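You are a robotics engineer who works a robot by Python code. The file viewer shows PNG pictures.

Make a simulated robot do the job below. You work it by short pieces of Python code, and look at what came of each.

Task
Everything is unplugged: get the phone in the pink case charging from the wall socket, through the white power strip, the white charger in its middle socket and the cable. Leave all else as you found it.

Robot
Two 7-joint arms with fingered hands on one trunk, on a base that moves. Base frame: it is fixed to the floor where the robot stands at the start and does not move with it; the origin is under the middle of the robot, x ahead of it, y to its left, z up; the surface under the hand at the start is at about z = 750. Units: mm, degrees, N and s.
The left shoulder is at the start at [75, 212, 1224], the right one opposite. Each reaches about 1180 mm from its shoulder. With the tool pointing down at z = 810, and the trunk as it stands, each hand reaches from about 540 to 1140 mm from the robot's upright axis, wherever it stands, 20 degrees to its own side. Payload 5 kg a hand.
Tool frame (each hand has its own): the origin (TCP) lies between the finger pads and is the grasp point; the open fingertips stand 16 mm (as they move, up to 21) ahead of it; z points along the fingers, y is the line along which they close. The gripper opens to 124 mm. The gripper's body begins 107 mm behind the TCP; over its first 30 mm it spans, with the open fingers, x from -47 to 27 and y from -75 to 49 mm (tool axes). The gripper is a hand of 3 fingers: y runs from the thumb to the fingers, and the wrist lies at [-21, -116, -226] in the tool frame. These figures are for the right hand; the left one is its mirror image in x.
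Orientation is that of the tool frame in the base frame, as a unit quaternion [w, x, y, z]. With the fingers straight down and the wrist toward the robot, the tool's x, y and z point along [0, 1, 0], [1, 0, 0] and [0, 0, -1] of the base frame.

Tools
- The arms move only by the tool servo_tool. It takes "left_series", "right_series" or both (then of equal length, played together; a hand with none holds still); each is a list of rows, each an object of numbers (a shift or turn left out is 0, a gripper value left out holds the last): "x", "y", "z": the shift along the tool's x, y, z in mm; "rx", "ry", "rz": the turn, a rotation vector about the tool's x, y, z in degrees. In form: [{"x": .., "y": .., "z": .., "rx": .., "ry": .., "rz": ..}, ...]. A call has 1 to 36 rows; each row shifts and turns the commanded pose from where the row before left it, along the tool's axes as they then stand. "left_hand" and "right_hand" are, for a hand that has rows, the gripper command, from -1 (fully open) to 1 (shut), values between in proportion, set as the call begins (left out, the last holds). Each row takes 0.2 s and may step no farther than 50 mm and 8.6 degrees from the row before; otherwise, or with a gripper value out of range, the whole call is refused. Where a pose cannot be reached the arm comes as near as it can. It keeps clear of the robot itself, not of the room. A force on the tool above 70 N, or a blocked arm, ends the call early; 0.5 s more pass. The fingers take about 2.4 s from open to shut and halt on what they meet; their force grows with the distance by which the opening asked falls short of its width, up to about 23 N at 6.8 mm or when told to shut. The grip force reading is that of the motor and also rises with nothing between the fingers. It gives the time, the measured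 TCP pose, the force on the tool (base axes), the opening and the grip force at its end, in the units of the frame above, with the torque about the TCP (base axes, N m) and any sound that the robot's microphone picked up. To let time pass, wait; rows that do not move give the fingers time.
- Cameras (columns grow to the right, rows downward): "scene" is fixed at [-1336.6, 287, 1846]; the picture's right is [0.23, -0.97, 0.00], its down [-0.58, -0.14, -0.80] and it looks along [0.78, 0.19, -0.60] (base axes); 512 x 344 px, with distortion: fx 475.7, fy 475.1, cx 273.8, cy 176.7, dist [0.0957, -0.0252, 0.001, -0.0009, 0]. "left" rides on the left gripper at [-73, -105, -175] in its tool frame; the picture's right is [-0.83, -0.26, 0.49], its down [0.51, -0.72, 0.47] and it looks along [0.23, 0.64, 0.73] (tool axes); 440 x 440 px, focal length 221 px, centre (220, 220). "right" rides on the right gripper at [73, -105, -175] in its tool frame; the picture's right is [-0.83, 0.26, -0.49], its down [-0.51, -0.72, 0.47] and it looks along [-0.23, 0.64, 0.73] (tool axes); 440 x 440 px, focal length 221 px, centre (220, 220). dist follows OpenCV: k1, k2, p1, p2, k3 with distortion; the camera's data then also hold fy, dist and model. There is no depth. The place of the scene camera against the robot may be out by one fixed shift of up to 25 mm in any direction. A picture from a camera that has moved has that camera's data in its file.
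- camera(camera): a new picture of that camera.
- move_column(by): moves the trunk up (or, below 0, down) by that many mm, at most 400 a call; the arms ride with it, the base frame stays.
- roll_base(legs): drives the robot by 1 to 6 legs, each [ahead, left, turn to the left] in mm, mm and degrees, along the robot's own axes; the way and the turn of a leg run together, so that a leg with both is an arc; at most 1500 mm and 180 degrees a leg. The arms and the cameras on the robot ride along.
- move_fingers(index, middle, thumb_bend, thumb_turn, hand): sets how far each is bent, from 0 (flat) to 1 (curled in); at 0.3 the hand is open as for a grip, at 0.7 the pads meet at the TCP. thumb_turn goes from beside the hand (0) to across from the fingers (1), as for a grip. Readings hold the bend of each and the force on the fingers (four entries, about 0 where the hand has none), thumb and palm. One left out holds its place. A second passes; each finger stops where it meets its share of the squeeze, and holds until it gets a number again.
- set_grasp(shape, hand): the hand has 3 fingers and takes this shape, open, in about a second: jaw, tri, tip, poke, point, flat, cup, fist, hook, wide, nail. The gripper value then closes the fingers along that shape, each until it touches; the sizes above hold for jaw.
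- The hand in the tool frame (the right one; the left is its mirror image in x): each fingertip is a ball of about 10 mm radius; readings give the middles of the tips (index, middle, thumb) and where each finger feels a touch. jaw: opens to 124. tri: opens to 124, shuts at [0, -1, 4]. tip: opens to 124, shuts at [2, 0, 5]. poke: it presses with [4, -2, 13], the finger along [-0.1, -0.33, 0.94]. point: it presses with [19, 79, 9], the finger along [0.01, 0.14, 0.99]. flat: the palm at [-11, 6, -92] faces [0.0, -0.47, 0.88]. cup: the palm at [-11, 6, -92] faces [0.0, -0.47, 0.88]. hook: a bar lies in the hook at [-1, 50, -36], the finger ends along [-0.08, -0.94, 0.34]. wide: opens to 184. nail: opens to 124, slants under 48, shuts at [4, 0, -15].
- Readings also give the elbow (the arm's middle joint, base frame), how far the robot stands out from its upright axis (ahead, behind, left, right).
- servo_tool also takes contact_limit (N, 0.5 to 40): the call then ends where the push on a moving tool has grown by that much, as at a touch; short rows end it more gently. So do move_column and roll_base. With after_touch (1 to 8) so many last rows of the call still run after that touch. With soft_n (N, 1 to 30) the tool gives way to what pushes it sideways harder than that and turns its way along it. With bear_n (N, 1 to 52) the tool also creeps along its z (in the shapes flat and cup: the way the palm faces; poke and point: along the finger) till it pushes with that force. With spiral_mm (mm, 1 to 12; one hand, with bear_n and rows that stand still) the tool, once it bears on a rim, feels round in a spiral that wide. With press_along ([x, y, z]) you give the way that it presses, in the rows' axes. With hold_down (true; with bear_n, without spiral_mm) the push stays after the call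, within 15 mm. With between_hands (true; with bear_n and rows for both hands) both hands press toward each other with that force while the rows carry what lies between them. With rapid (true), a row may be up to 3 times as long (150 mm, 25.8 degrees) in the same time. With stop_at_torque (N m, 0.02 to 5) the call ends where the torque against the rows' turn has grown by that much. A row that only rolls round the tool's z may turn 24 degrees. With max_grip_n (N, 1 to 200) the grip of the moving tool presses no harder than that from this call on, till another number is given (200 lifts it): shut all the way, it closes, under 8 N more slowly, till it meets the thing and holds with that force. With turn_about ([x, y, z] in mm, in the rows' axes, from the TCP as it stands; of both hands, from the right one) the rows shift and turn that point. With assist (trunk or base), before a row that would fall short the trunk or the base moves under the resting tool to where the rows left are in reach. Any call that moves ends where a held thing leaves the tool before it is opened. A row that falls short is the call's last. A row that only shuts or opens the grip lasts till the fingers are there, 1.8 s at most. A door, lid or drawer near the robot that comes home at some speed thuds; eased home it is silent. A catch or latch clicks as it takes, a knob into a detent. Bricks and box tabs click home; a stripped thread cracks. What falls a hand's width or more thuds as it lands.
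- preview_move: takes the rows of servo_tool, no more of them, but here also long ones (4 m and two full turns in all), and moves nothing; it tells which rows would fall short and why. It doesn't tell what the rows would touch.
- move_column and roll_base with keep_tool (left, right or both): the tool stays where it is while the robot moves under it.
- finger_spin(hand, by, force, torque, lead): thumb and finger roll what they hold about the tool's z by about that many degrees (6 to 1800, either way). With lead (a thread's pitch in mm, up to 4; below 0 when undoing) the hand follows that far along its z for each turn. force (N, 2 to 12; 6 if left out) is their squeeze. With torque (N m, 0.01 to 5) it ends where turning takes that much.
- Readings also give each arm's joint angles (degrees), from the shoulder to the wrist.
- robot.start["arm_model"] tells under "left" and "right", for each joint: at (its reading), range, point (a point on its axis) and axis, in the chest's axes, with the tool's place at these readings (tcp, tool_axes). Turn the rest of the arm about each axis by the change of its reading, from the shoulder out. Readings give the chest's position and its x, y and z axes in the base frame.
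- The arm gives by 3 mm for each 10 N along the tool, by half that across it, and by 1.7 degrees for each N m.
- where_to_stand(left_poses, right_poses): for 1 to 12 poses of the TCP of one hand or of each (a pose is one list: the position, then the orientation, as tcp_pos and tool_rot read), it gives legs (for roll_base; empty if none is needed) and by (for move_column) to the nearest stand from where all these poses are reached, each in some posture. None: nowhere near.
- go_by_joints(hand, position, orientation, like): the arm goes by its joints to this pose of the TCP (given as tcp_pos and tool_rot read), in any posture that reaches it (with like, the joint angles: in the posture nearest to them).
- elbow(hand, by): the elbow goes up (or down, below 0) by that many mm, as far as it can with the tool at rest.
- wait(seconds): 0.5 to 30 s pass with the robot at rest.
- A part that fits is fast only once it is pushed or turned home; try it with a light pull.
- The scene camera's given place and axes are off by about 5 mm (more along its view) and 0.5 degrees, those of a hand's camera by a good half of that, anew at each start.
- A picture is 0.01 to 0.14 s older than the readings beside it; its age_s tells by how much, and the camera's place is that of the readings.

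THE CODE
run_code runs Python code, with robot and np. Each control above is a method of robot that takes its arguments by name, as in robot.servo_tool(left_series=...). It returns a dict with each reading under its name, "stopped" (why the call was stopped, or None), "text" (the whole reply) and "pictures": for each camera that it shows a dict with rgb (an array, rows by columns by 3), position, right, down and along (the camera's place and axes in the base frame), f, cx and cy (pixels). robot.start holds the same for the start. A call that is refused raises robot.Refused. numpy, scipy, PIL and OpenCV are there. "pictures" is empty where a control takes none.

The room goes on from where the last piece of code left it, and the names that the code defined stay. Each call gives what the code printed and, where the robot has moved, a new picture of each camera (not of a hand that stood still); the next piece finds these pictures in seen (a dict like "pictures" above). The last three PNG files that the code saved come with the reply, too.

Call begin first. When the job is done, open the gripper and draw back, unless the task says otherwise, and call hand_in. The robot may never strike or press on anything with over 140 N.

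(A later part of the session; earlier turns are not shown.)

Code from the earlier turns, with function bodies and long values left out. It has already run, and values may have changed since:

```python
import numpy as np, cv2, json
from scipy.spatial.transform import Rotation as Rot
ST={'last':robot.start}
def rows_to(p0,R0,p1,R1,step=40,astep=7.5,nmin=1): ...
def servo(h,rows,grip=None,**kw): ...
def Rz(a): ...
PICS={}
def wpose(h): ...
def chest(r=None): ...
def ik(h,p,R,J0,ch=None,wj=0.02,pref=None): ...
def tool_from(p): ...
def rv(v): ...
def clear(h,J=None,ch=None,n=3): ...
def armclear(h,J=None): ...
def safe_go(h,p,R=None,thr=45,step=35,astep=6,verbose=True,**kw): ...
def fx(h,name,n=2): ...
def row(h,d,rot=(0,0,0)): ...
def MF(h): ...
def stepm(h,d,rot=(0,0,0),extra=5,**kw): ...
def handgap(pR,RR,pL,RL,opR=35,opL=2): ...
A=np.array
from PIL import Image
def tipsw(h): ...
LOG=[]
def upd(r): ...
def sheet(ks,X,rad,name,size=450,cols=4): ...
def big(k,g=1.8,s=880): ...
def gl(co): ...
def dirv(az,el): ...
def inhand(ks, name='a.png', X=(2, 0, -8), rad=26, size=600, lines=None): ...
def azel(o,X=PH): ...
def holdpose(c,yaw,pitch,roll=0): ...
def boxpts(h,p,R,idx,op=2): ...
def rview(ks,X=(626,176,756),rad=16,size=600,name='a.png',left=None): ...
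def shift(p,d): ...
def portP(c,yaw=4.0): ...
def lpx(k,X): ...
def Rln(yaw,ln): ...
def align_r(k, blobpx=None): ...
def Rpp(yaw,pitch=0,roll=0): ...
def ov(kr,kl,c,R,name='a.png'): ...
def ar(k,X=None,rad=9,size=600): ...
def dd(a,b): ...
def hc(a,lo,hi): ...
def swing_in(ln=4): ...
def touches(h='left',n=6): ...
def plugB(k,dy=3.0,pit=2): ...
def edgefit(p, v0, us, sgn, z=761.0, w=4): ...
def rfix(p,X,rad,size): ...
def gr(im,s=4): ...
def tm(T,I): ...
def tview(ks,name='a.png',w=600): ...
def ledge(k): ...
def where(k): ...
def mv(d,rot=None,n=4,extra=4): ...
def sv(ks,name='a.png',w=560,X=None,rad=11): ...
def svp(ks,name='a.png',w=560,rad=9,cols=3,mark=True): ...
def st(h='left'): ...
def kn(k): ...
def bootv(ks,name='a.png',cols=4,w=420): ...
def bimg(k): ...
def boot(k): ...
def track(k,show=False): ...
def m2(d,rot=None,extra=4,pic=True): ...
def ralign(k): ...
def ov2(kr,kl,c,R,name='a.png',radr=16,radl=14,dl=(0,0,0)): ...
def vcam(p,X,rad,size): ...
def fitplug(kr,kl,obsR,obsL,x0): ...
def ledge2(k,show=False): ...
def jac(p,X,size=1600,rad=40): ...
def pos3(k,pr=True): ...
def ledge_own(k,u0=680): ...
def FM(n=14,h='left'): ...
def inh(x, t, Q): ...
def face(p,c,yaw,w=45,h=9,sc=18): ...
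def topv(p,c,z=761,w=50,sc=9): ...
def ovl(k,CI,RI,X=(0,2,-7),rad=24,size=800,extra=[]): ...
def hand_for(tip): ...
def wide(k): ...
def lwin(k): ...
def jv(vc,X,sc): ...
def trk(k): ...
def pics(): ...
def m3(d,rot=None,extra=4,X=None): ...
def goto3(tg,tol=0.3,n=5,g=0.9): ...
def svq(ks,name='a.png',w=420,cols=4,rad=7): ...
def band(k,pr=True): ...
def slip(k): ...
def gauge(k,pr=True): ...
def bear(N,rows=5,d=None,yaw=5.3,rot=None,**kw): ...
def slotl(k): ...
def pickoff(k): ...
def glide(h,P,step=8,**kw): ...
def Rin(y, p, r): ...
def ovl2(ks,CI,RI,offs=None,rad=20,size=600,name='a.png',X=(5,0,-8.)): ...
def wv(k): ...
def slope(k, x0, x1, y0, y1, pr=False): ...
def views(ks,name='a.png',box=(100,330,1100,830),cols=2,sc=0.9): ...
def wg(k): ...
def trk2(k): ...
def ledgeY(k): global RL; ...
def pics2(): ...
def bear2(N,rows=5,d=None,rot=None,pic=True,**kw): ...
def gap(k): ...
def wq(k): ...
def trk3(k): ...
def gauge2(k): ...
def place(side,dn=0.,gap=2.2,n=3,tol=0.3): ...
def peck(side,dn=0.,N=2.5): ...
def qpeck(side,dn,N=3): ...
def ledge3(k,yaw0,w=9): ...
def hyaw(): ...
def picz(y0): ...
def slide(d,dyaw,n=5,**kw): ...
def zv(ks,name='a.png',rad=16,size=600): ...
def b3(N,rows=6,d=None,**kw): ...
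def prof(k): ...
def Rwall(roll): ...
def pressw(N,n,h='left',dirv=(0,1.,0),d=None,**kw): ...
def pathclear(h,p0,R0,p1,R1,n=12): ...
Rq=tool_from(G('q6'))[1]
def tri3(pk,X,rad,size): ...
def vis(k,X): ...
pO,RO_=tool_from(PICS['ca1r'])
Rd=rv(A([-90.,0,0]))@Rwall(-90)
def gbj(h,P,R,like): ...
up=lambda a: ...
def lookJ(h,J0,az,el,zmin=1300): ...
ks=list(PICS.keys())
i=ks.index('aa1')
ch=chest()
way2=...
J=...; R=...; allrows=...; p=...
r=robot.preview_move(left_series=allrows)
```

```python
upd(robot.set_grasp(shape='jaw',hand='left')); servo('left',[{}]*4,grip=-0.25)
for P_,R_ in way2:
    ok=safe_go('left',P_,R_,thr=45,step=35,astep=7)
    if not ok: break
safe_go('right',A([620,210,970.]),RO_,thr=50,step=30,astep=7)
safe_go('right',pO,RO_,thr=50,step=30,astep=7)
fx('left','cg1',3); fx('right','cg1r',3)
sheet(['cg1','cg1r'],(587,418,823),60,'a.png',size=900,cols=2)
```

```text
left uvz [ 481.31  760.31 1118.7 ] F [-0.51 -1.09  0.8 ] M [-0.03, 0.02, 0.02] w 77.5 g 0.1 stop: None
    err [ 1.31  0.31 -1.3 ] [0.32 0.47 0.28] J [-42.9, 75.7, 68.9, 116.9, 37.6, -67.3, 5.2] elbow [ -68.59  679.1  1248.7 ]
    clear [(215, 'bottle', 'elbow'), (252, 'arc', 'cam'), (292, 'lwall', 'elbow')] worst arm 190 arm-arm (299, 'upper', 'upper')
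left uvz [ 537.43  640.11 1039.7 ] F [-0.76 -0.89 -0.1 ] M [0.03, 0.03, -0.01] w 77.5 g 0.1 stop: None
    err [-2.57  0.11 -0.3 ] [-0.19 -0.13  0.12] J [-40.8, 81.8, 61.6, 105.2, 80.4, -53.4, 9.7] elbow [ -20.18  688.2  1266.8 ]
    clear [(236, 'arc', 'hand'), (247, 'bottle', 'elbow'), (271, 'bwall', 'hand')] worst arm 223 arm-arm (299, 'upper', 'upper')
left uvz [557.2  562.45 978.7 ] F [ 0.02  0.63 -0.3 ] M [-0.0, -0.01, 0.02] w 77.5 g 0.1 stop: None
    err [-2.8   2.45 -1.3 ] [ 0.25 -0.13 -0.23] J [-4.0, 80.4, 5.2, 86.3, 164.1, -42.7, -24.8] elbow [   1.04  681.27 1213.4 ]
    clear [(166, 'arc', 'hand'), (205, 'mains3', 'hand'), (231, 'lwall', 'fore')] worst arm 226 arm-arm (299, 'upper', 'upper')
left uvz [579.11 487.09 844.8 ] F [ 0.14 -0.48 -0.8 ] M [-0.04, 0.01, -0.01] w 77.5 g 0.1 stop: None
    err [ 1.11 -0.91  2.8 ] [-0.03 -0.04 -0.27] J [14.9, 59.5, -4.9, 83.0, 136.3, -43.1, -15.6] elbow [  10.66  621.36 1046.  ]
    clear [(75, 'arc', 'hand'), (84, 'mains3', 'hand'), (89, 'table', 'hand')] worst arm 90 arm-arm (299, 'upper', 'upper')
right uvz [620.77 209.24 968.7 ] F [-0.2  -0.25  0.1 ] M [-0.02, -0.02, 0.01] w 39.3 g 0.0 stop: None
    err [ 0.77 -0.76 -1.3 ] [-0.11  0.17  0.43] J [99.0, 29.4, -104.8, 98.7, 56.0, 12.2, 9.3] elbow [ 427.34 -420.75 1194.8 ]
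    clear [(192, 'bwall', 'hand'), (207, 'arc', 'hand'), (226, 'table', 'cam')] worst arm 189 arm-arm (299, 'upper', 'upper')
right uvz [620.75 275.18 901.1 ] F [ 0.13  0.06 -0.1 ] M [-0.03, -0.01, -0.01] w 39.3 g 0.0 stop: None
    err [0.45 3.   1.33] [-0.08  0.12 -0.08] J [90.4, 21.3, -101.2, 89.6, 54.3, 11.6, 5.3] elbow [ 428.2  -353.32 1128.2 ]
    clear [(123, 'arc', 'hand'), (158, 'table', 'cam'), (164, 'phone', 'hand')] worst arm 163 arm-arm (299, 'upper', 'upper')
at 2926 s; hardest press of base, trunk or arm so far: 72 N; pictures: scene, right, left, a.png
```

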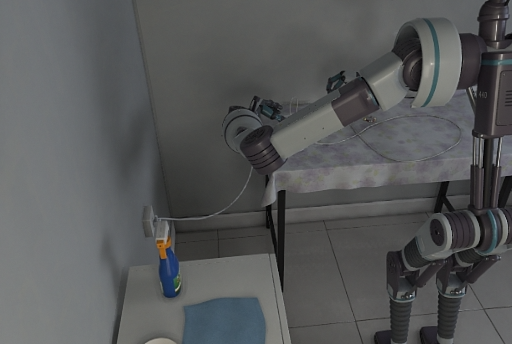

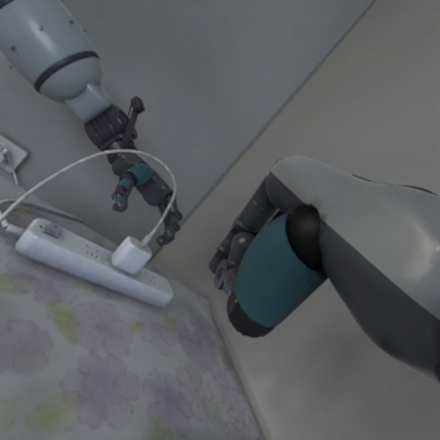

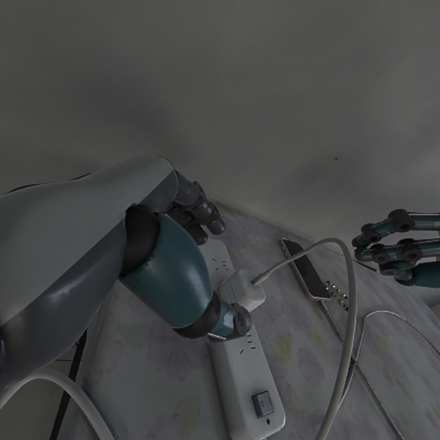

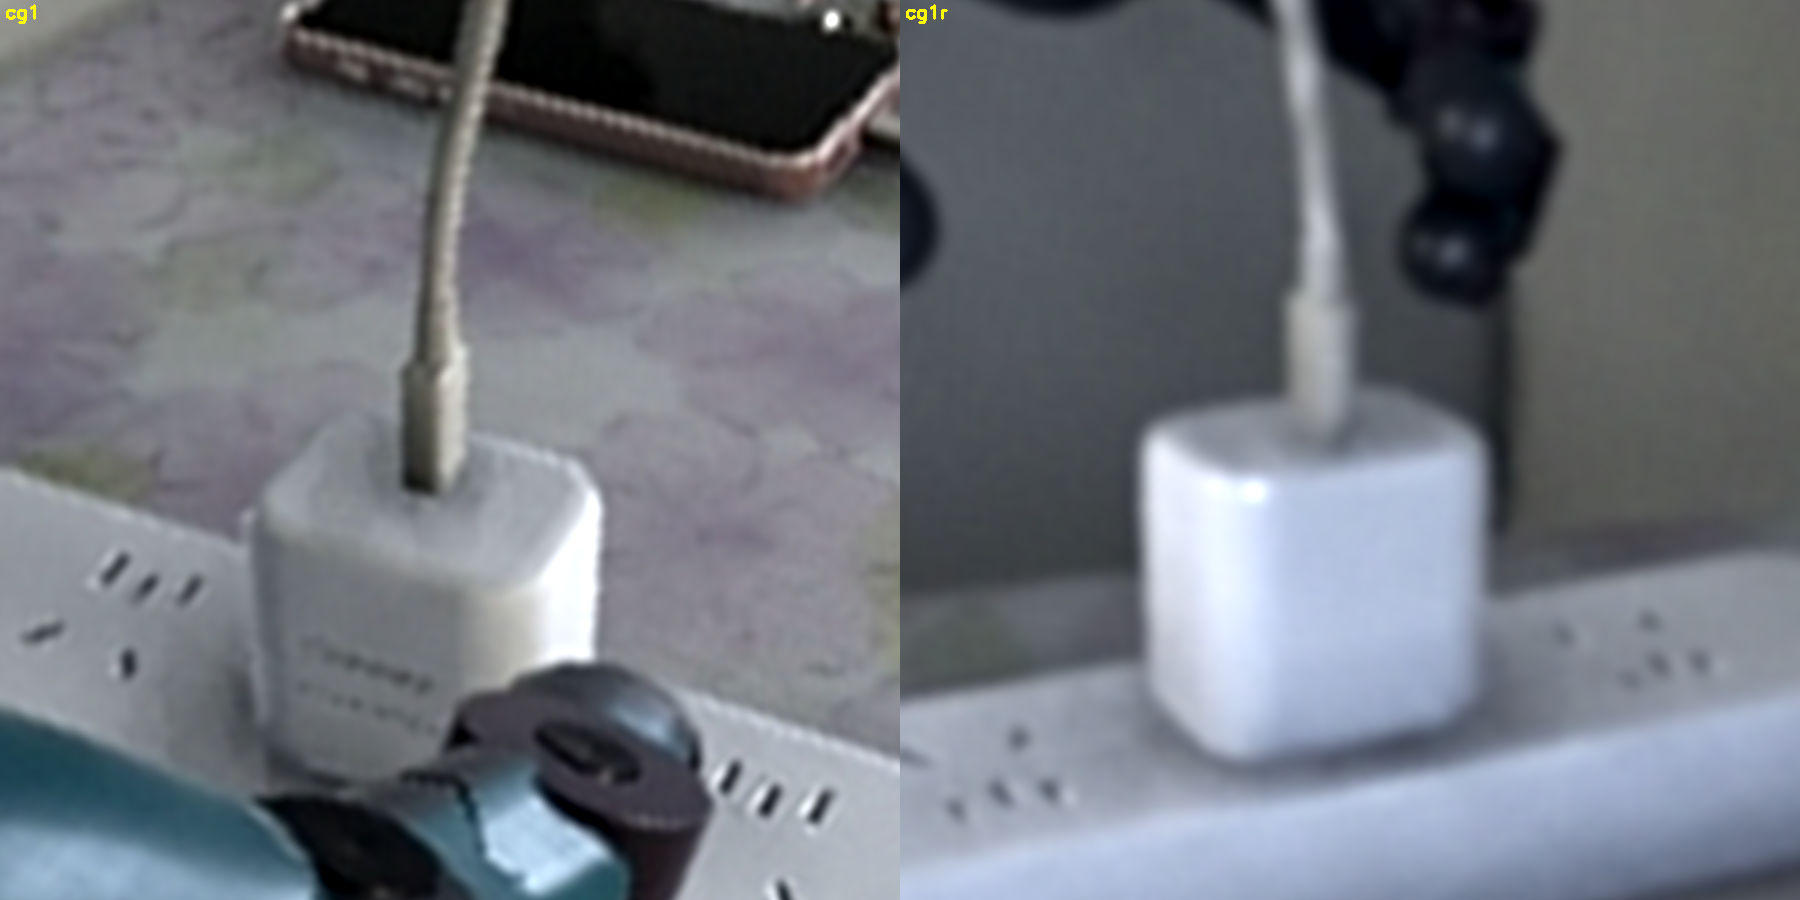

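```python
Xt,e1=tri3({'cg1':(436,358),'cg1r':(420,298)},(587,418,823),60,900); Xf,e2=tri3({'cg1':(434,480),'cg1r':(422,433)},(587,418,823),60,900); print(Xt,e1,Xf,e2)
XA=(Xt+Xf)/2; XA[2]=Xf[2]
vs=Rz(10)@A([0,1.,0]); T=XA+4*vs; T[2]=811
p,R=wpose('left')
glide('left',(p+T)/2,step=7,contact_limit=3); glide('left',T,step=6,contact_limit=3)
print([ (Rz(-10)@(t-XA)).round(1) for t in tipsw('left')])
```

```text
[584.52 424.49 842.33] [-0.7 -0.9 -0.9  0.8] [584.77 424.77 823.29] [-0.9 -1.1 -1.1  0.9]
left [582.43 457.58 825.2 ] [-0.02 -0.05  0.05] 77.5 
left [582.51 429.39 813.4 ] [ 0.18 -0.21 -0.21] 77.5 
[array([47.1, -3.6, -5.4]), array([ 47.5,   6.7, -26.7]), array([-50. ,   1.5, -11.6])]
at 2931 s; hardest press of base, trunk or arm so far: 72 N; pictures: scene, left
```

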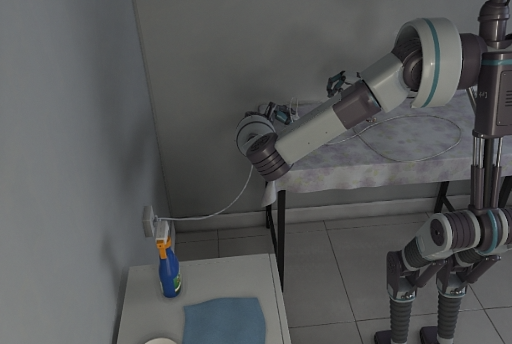

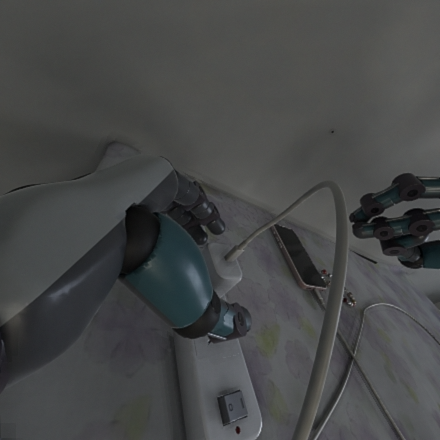

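```python
stepm('left',(1.2,0,-3),extra=3)
r=servo('left',[{}]*4,grip=0.2,max_grip_n=200); r=servo('left',[{}]*8,grip=1.0); print(r['left_width'],MF('left'),r.get('left_touch'),r['left_finger forces'])
upd(robot.set_grasp(shape='tip',hand='right')); servo('right',[{}]*7,grip=0.45); print(ST['last']['right_width'],ST['last']['right_fingertips'])
pq,RQ=tool_from(PICS['q5r']); print(pq,RQ.round(2).T)
TA=XA+A([0,0,11.5])-RQ@A([1.,0,4.5])
P1=TA-RQ[:,2]*60+A([0,0,8.])
p,R=wpose('right'); print(TA,P1,pathclear('right',p,R,P1,RQ))
pL,RL=wpose('left'); print(handgap(TA,RQ,pL,RL,opR=30,opL=40))
```

```text
[584.8 428.1 808.6] F [-0.26  0.11 -0.23] M [0.0, 0.01, 0.0] 77.5  
38.3 [0.41 0.13 0.16] [[-7.5, 21.4, 3.2], [16.2, 20.7, 5.6], [-0.1, -22.3, 3.3]] [13.6, 7.7, 0.0, 0.0, 20.6, 0.0]
33.1 [[0.9, 25.7, 4.7], [-12.6, -4.9, -57.4], [-0.3, -27.3, 2.8]]
[587.33 412.92 826.1 ] [[ 0.01  0.33  0.94]
 [ 0.99  0.15 -0.06]
 [-0.16  0.93 -0.33]]
[585.35 420.11 835.32] [594.83 364.2  862.94] (-21, 'arc', np.float64(1.0))
(np.float64(0.0), 0)
at 2940 s; hardest press of base, trunk or arm so far: 72 N; pictures: scene, right, left
```

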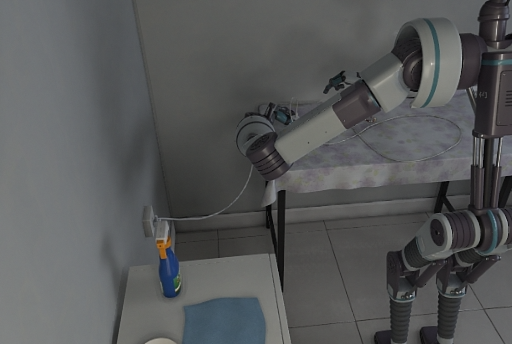

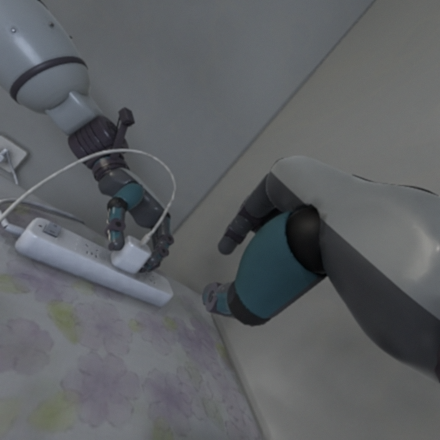

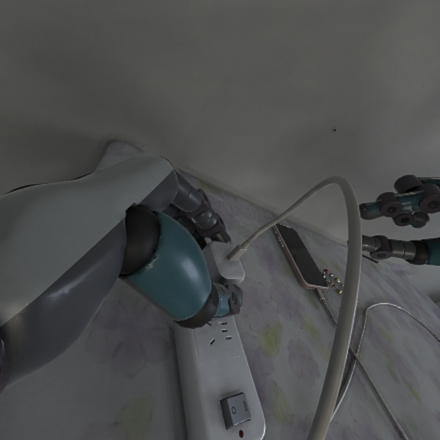

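```python
servo('right',[{}]*4,grip=0.65); print(ST['last']['right_width'],ST['last']['right_fingertips'])
safe_go('right',P1+A([5,-40,20.]),RQ,thr=40,step=25,astep=6)
glide('right',P1,step=8,contact_limit=3)
fx('left','cg2',3); fx('right','cg2r',3)
Image.fromarray(np.hstack([big('cg2',1.4),big('cg2r',1.4)])).save('a.png')
sheet(['cg2','cg2r'],(585,424,830),40,'b.png',size=900,cols=2)
```

```text
20.5 [[1.6, 19.5, 5.0], [-12.6, -4.9, -57.4], [0.2, -21.8, 4.1]]
right uvz [598.89 321.4  883.4 ] F [ 0.28 -0.96 -1.2 ] M [0.02, 0.02, 0.02] w 20.5 g 0.1 stop: None
    err [-0.94 -2.8   0.46] [0.28 0.11 0.21] J [43.3, 3.2, -43.4, 91.4, 43.5, -35.4, 55.2] elbow [ 206.88 -216.6   864.2 ]
    clear [(68, 'table', 'fore'), (96, 'arc', 'hand'), (103, 'phone', 'hand')] worst arm 69 arm-arm (242, 'hand', 'hand')
right [595.01 364.03 862.3 ] [-0.06  0.24 -0.18] 20.5
at 2954 s; hardest press of base, trunk or arm so far: 72 N; pictures: scene, right, a.png, b.png
```

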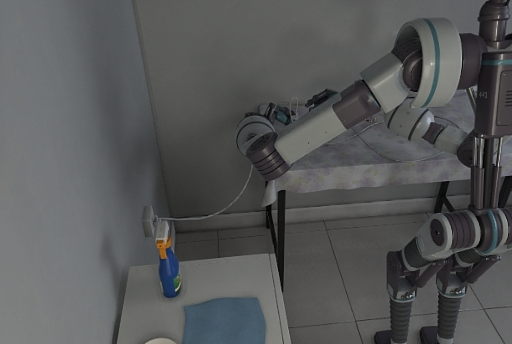

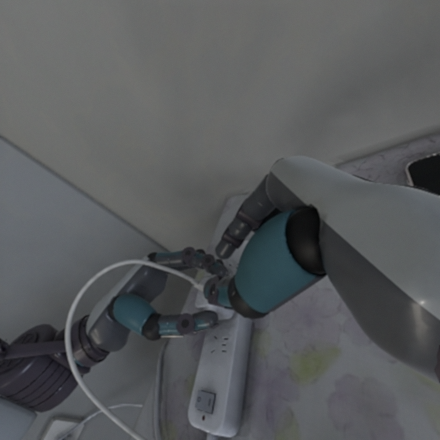

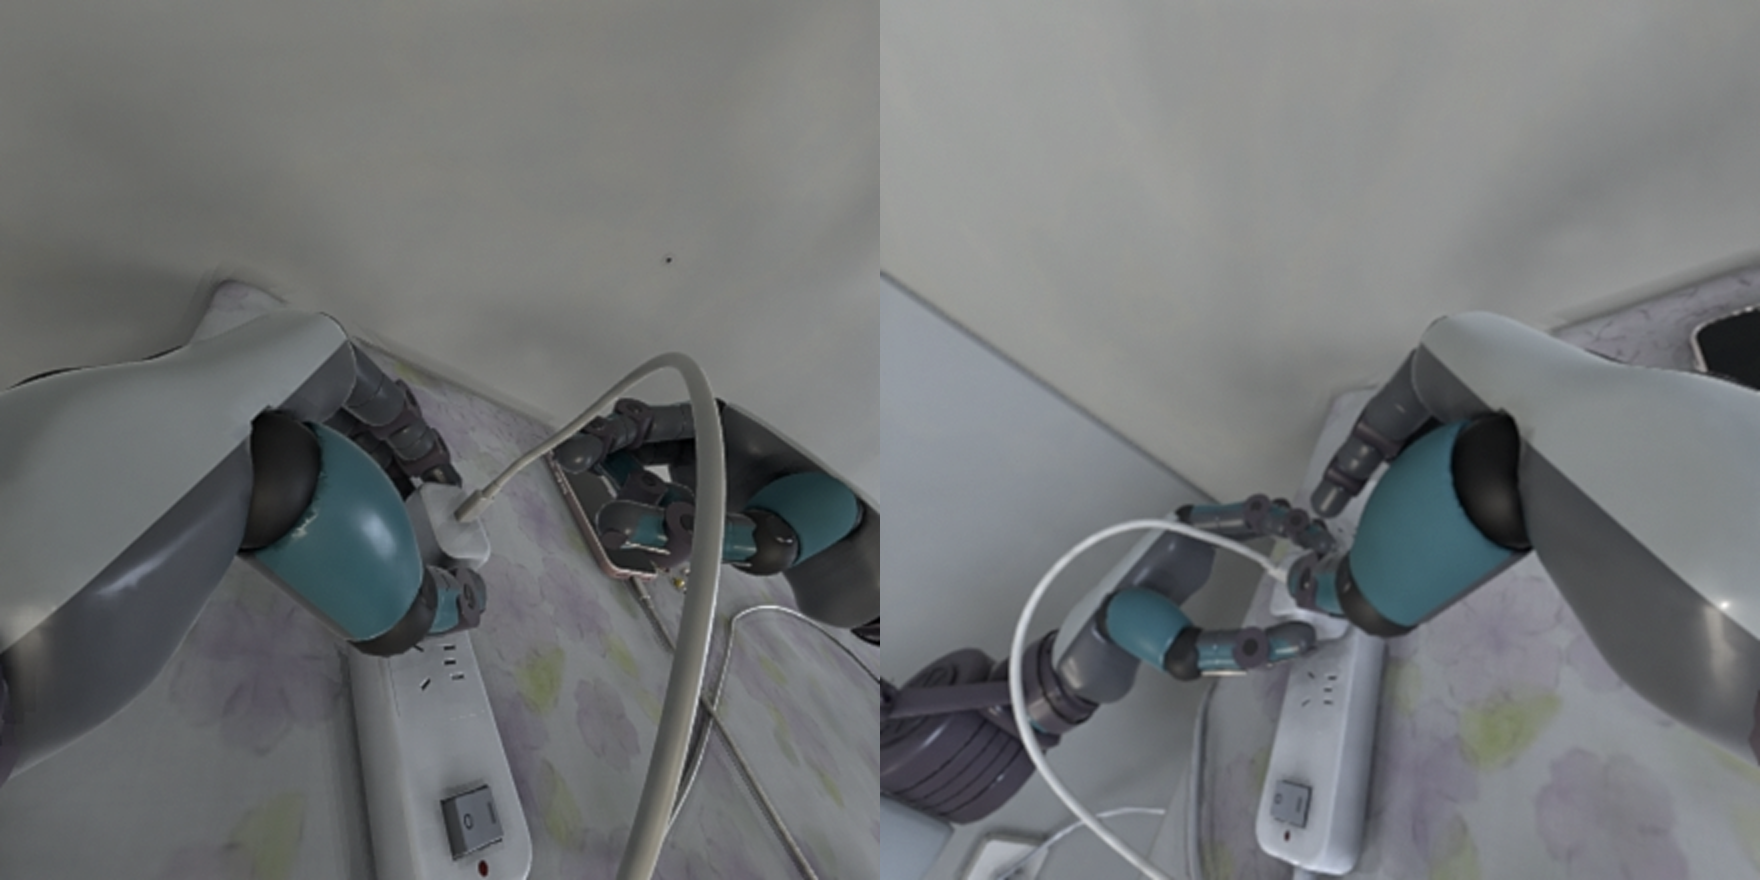

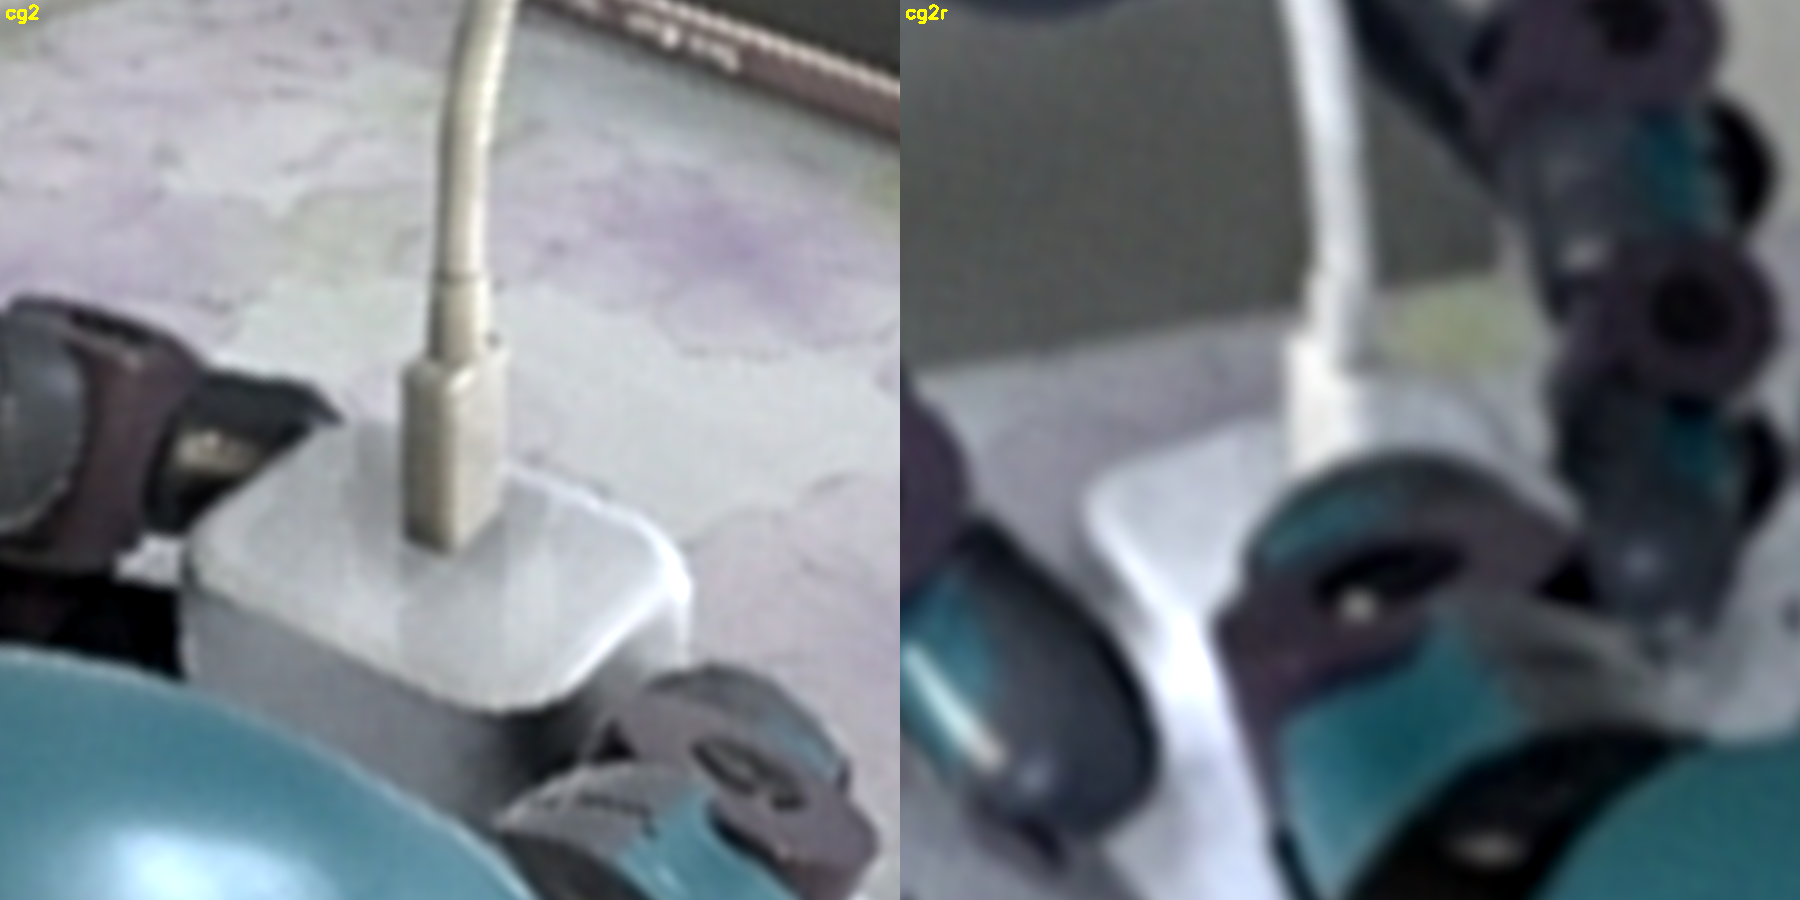

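```python
r=upd(robot.elbow(hand='right',by=90)); print(r['right_joint angles'],clear('right'),armclear('right'))
TA2=TA+A([0,0.5,0.5])
p,R=wpose('right'); glide('right',TA2+A([3,-20,6.]),step=7,contact_limit=3); glide('right',TA2,step=4,contact_limit=2.5)
print(armclear('right'),tipsw('right'),MF('left'))
fx('left','cg3',3); fx('right','cg3r',3)
sheet(['cg3','cg3r'],(585,424,830),40,'b.png',size=900,cols=2)
```

```text
[63.5, 11.1, -74.5, 86.0, 19.0, -18.3, 106.7] [(52, 'arc', 'hand'), (83, 'phone', 'hand'), (89, 'table', 'hand')] 107.23426545808752
right [587.95 402.71 841.5 ] [ 0.12 -0.2  -0.24] 20.5 
right [585.22 420.91 836.5 ] [-0.11  0.07  0.05] 20.5 
81.72691713589495 [array([603.68, 428.99, 835.16]), array([589.48, 362.5 , 843.44]), array([563.05, 421.56, 836.75])] [-0.16 -0.6  -0.15]
at 2961 s; hardest press of base, trunk or arm so far: 72 N; pictures: scene, right, b.png
```

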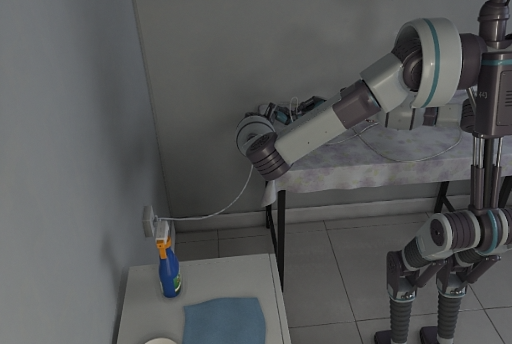

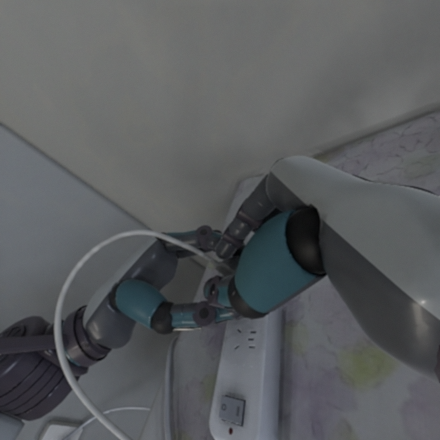

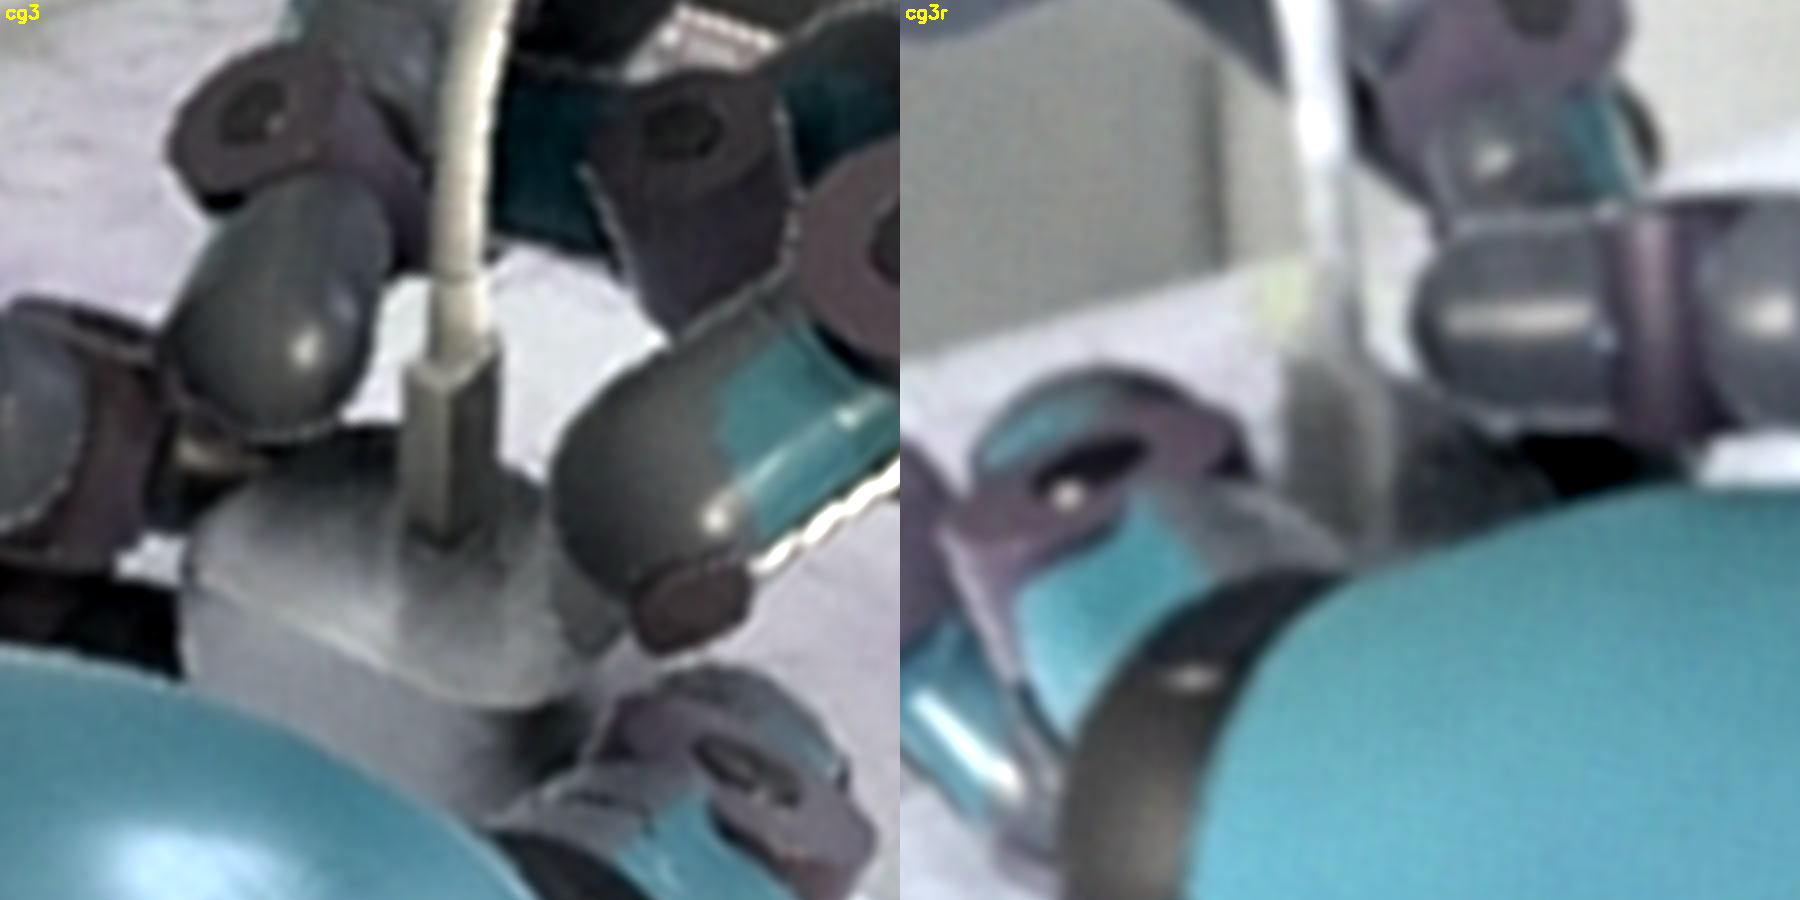

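```python
stepm('right',(0.3,1,-2),extra=3)
r=servo('right',[{}]*8,grip=1.0,max_grip_n=14); print(r['right_width'],MF('right'),MF('left'),r.get('right_touch'),r['right_fingertips'],r['right_finger forces'])
F=stepm('right',(0,0,0),extra=4)
fx('left','cg4',3); n0=len(LOG)
sheet(['cg3','cg4'],(585,424,830),40,'b.png',size=900,cols=2)
```

```text
[586.12 420.46 834.6 ] F [-0.06 -0.27  0.39] M [-0.02, -0.02, 0.01] 20.4  
0.9 [-0.94 -0.1   0.03] [ 0.82 -0.7   0.13] [[2.9, 3.2, 5.0], None, [0.5, -3.5, 5.3]] [[4.3, 10.2, 4.7], [-12.9, -2.3, -71.3], [0.0, -10.6, 3.0]] [11.7, 0.0, 0.0, 0.0, 14.3, 0.0]
[585.69 420.73 834.2 ] F [-2.15  0.41 -0.06] M [-0.01, 0.05, -0.02] 1.0
at 2965 s; hardest press of base, trunk or arm so far: 72 N; pictures: scene, right, b.png
```

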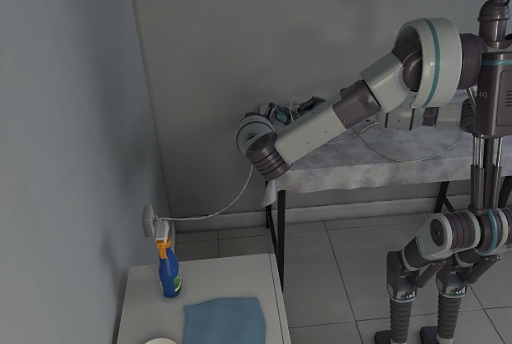

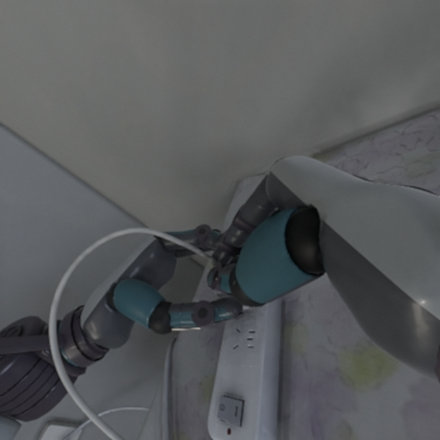

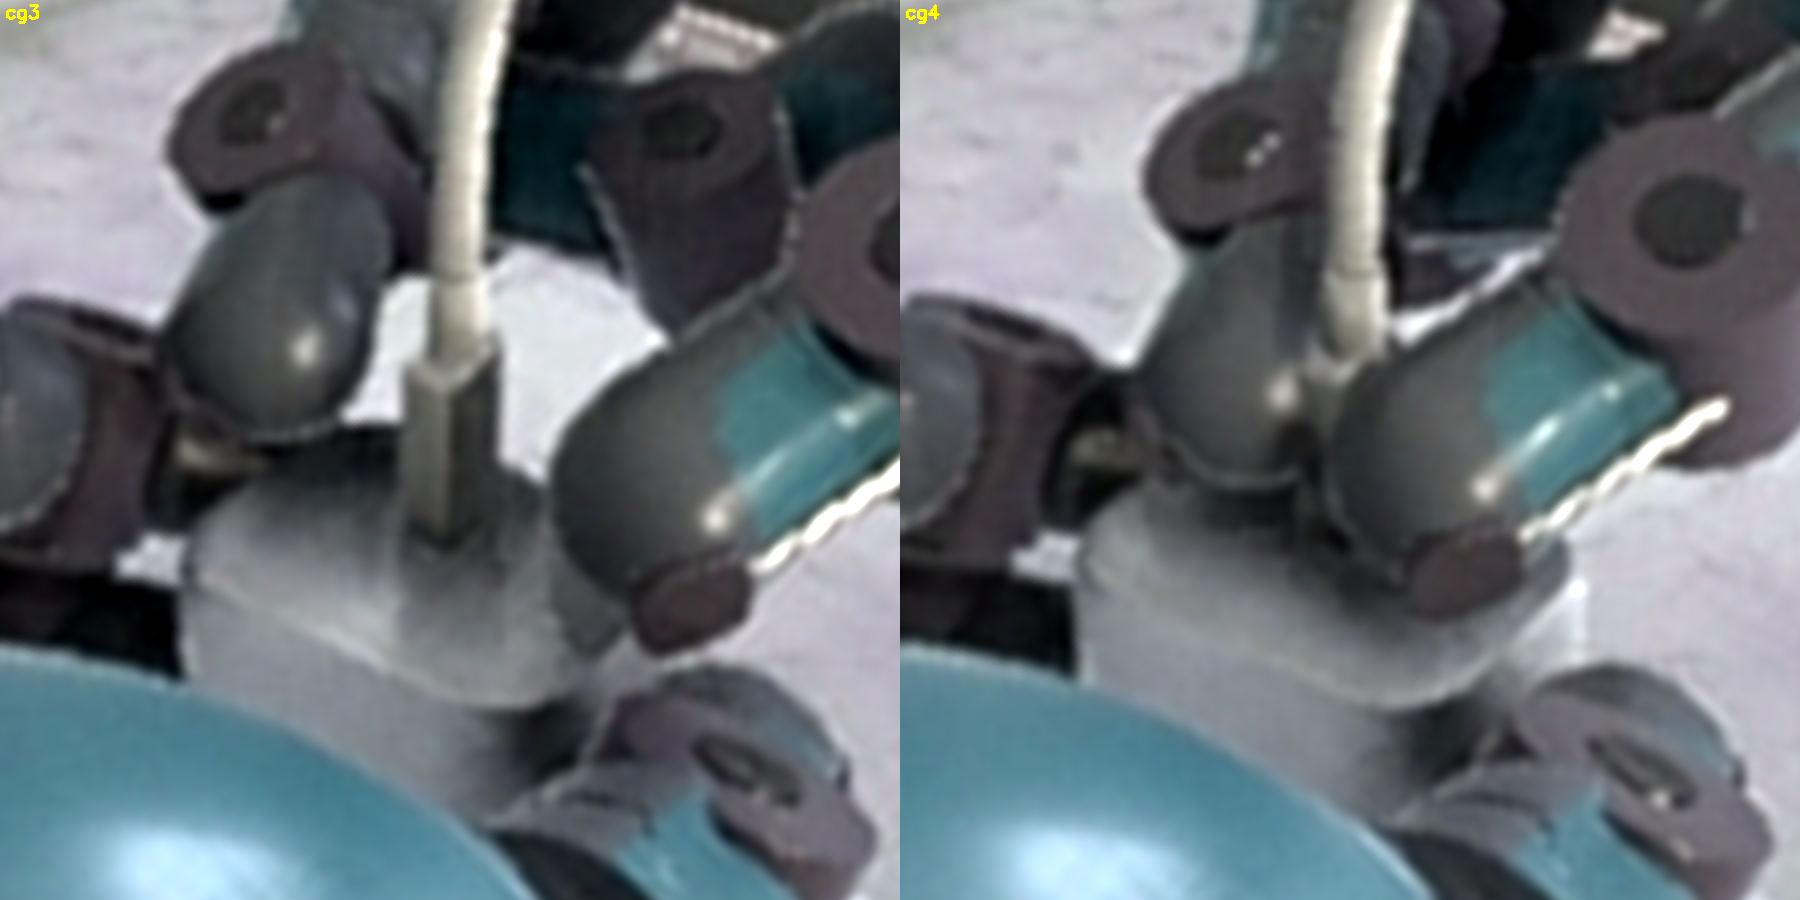

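```python
for i in range(10):
    F=MF('right')
    r=upd(robot.servo_tool(right_series=[row('right',(np.clip(F[0]*0.15,-.3,.3),np.clip(F[1]*0.15,-.3,.3),0.7))]+[{}]*4,left_series=[row('left',(0,0,-0.45))]+[{}]*4))
    print(wpose('right')[0],MF('right'),wpose('left')[0],MF('left'),r['right_width'])
    if MF('right')[2]<-6.5 or len(LOG)>n0: break
r=upd(robot.wait(seconds=2)); print(MF('right'),MF('left'))
fx('left','cg5',3)
sheet(['cg4','cg5'],(585,424,830),40,'b.png',size=900,cols=2)
```

```text
[585.34 420.65 834.6 ] [-0.67  0.49 -0.12] [585.65 427.79 809.  ] [ 0.42 -0.85  2.59] 0.9
[586.62 421.24 834.8 ] [-1.62  0.94 -2.31] [585.35 428.43 809.2 ] [ 1.47 -0.73  3.33] 0.8
[586.48 421.72 835.2 ] [-1.41  0.48 -3.37] [585.27 428.78 808.7 ] [ 1.45 -0.38  3.92] 0.8
[584.35 422.3  835.6 ] [ 0.05  0.87 -5.99] [585.08 428.85 809.1 ] [-0.15 -0.35  5.51] 0.2
[584.25 422.02 835.5 ] [  0.21   0.54 -10.57] [585.05 428.76 808.5 ] [-0.11 -0.87  7.6 ] 0.2
[ -0.16   0.77 -10.21] [-0.09 -0.64  7.36]
at 2974 s; hardest press of base, trunk or arm so far: 72 N; pictures: scene, b.png
```

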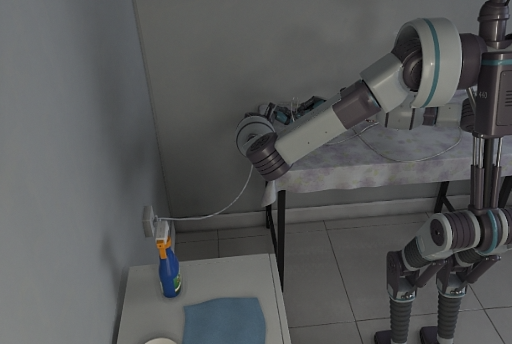

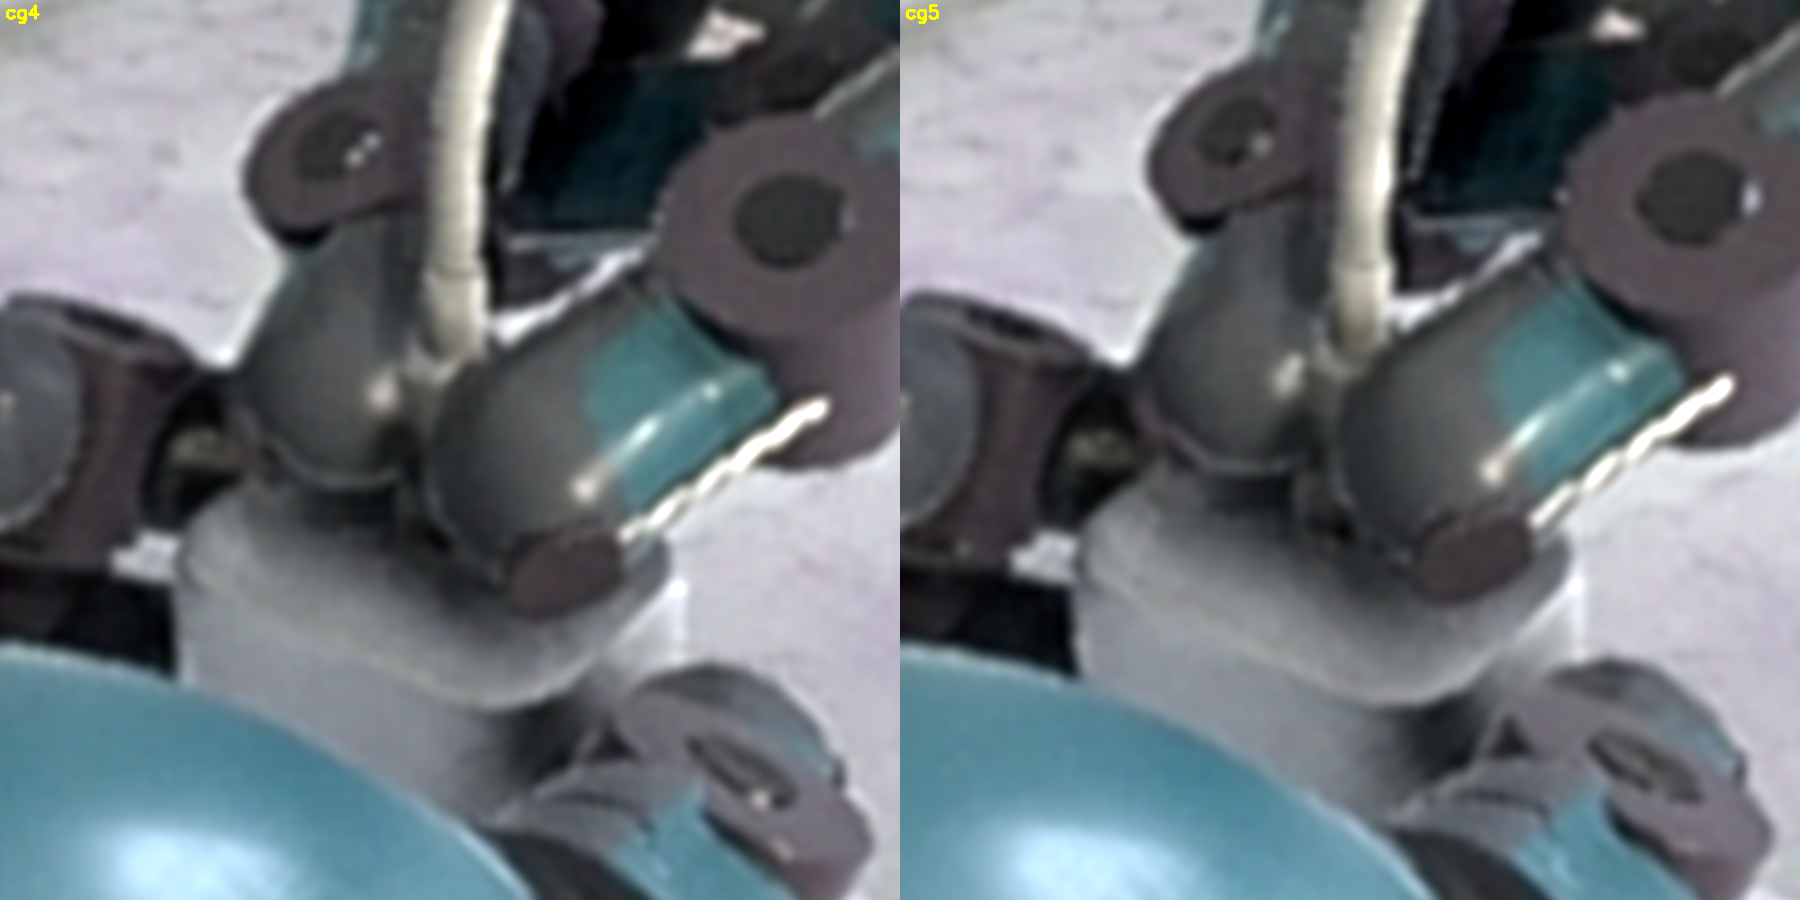

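```python
for i in range(10):
    F=MF('right'); FL=MF('left')
    r=upd(robot.servo_tool(right_series=[row('right',(np.clip(F[0]*0.15,-.3,.3),np.clip(F[1]*0.15,-.3,.3),-0.8))]+[{}]*4,left_series=[row('left',(0,0,0.5 if FL[2]>1.5 else 0))]+[{}]*4))
    print(wpose('right')[0],MF('right'),wpose('left')[0],MF('left'),r['right_width'])
    if MF('right')[2]>6: break
r=upd(robot.wait(seconds=2)); print(MF('right'),MF('left'))
for i in range(5):
    F=stepm('right',(0,0,0.8),extra=3)
    if F[2]<1.5: break
r=servo('right',[{}]*7,grip=0.65); print(r['right_width'],MF('right'),MF('left'))
p,R=wpose('right'); glide('right',p+A([0,0,2.5]),step=3); p,R=wpose('right'); glide('right',P1,step=6,contact_limit=3)
fx('left','cg6',3)
sheet(['cg2','cg6'],(585,424,830),40,'b.png',size=900,cols=2); print(LOG)
```

```text
[584.54 422.23 835.8 ] [ 0.25  0.07 -9.97] [585.55 428.68 808.7 ] [-0.78  0.12  6.81] 0.2
[584.39 422.39 835.4 ] [-0.66 -0.46 -7.86] [585.11 428.63 808.6 ] [1.11 0.68 5.8 ] 0.2
[585.77 422.09 834.5 ] [ 0.42 -0.52 -5.2 ] [584.59 428.4  808.4 ] [-0.35  0.03  3.78] 0.2
[586.1  420.69 835.5 ] [-1.16 -0.35 -2.9 ] [584.72 428.45 808.5 ] [ 0.84 -0.32  2.  ] 0.2
[585.97 420.63 835.1 ] [-0.91 -0.25 -1.27] [584.68 428.36 808.5 ] [ 0.95 -0.38  1.26] 0.2
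[583.75 420.39 833.1 ] [-0.28 -0.09  1.01] [584.49 428.11 808.4 ] [ 0.45 -0.51  0.87] 0.2
[583.27 420.25 832.8 ] [1.73 0.44 3.06] [584.45 428.02 808.4 ] [-0.22 -0.92  0.68] 1.2
[583.86 420.13 834.2 ] [1.11 0.56 4.13] [584.45 428.02 808.3 ] [ 0.53 -0.88  0.12] 1.2
[583.86 420.13 834.3 ] [1.23 0.82 4.4 ] [584.45 428.02 808.4 ] [ 0.51 -0.62 -0.12] 1.2
[584.09 420.15 834.2 ] [0.89 0.76 5.19] [584.55 427.99 808.4 ] [ 0.71 -0.97 -0.07] 1.2
[0.57 0.57 5.1 ] [ 0.8  -0.71  0.06]
[584.09 420.15 834.7 ] F [0.6  0.45 4.22] M [-0.02, 0.02, -0.03] 1.2  
[584.09 420.15 834.7 ] F [0.6  0.8  3.83] M [0.02, 0.02, 0.0] 1.2  
[584.03 421.14 834.2 ] F [0.65 0.22 3.09] M [0.0, 0.01, -0.02] 1.2  
[584.03 421.14 834.4 ] F [0.07 0.76 1.02] M [0.03, 0.01, 0.0] 1.2  
20.2 [-0.33  0.09  0.99] [ 0.92 -0.88  0.29]
right [585.63 421.72 835.7 ] [-0.57 -0.24  0.11] 21.2 
right [594.41 364.14 862.1 ] [0.06 0.03 0.09] 21.1 
[(2462.2, 'snap'), (2787.7, 'pop'), (2811.4, 'snap')]
at 2998 s; hardest press of base, trunk or arm so far: 72 N; pictures: scene, right, b.png
```

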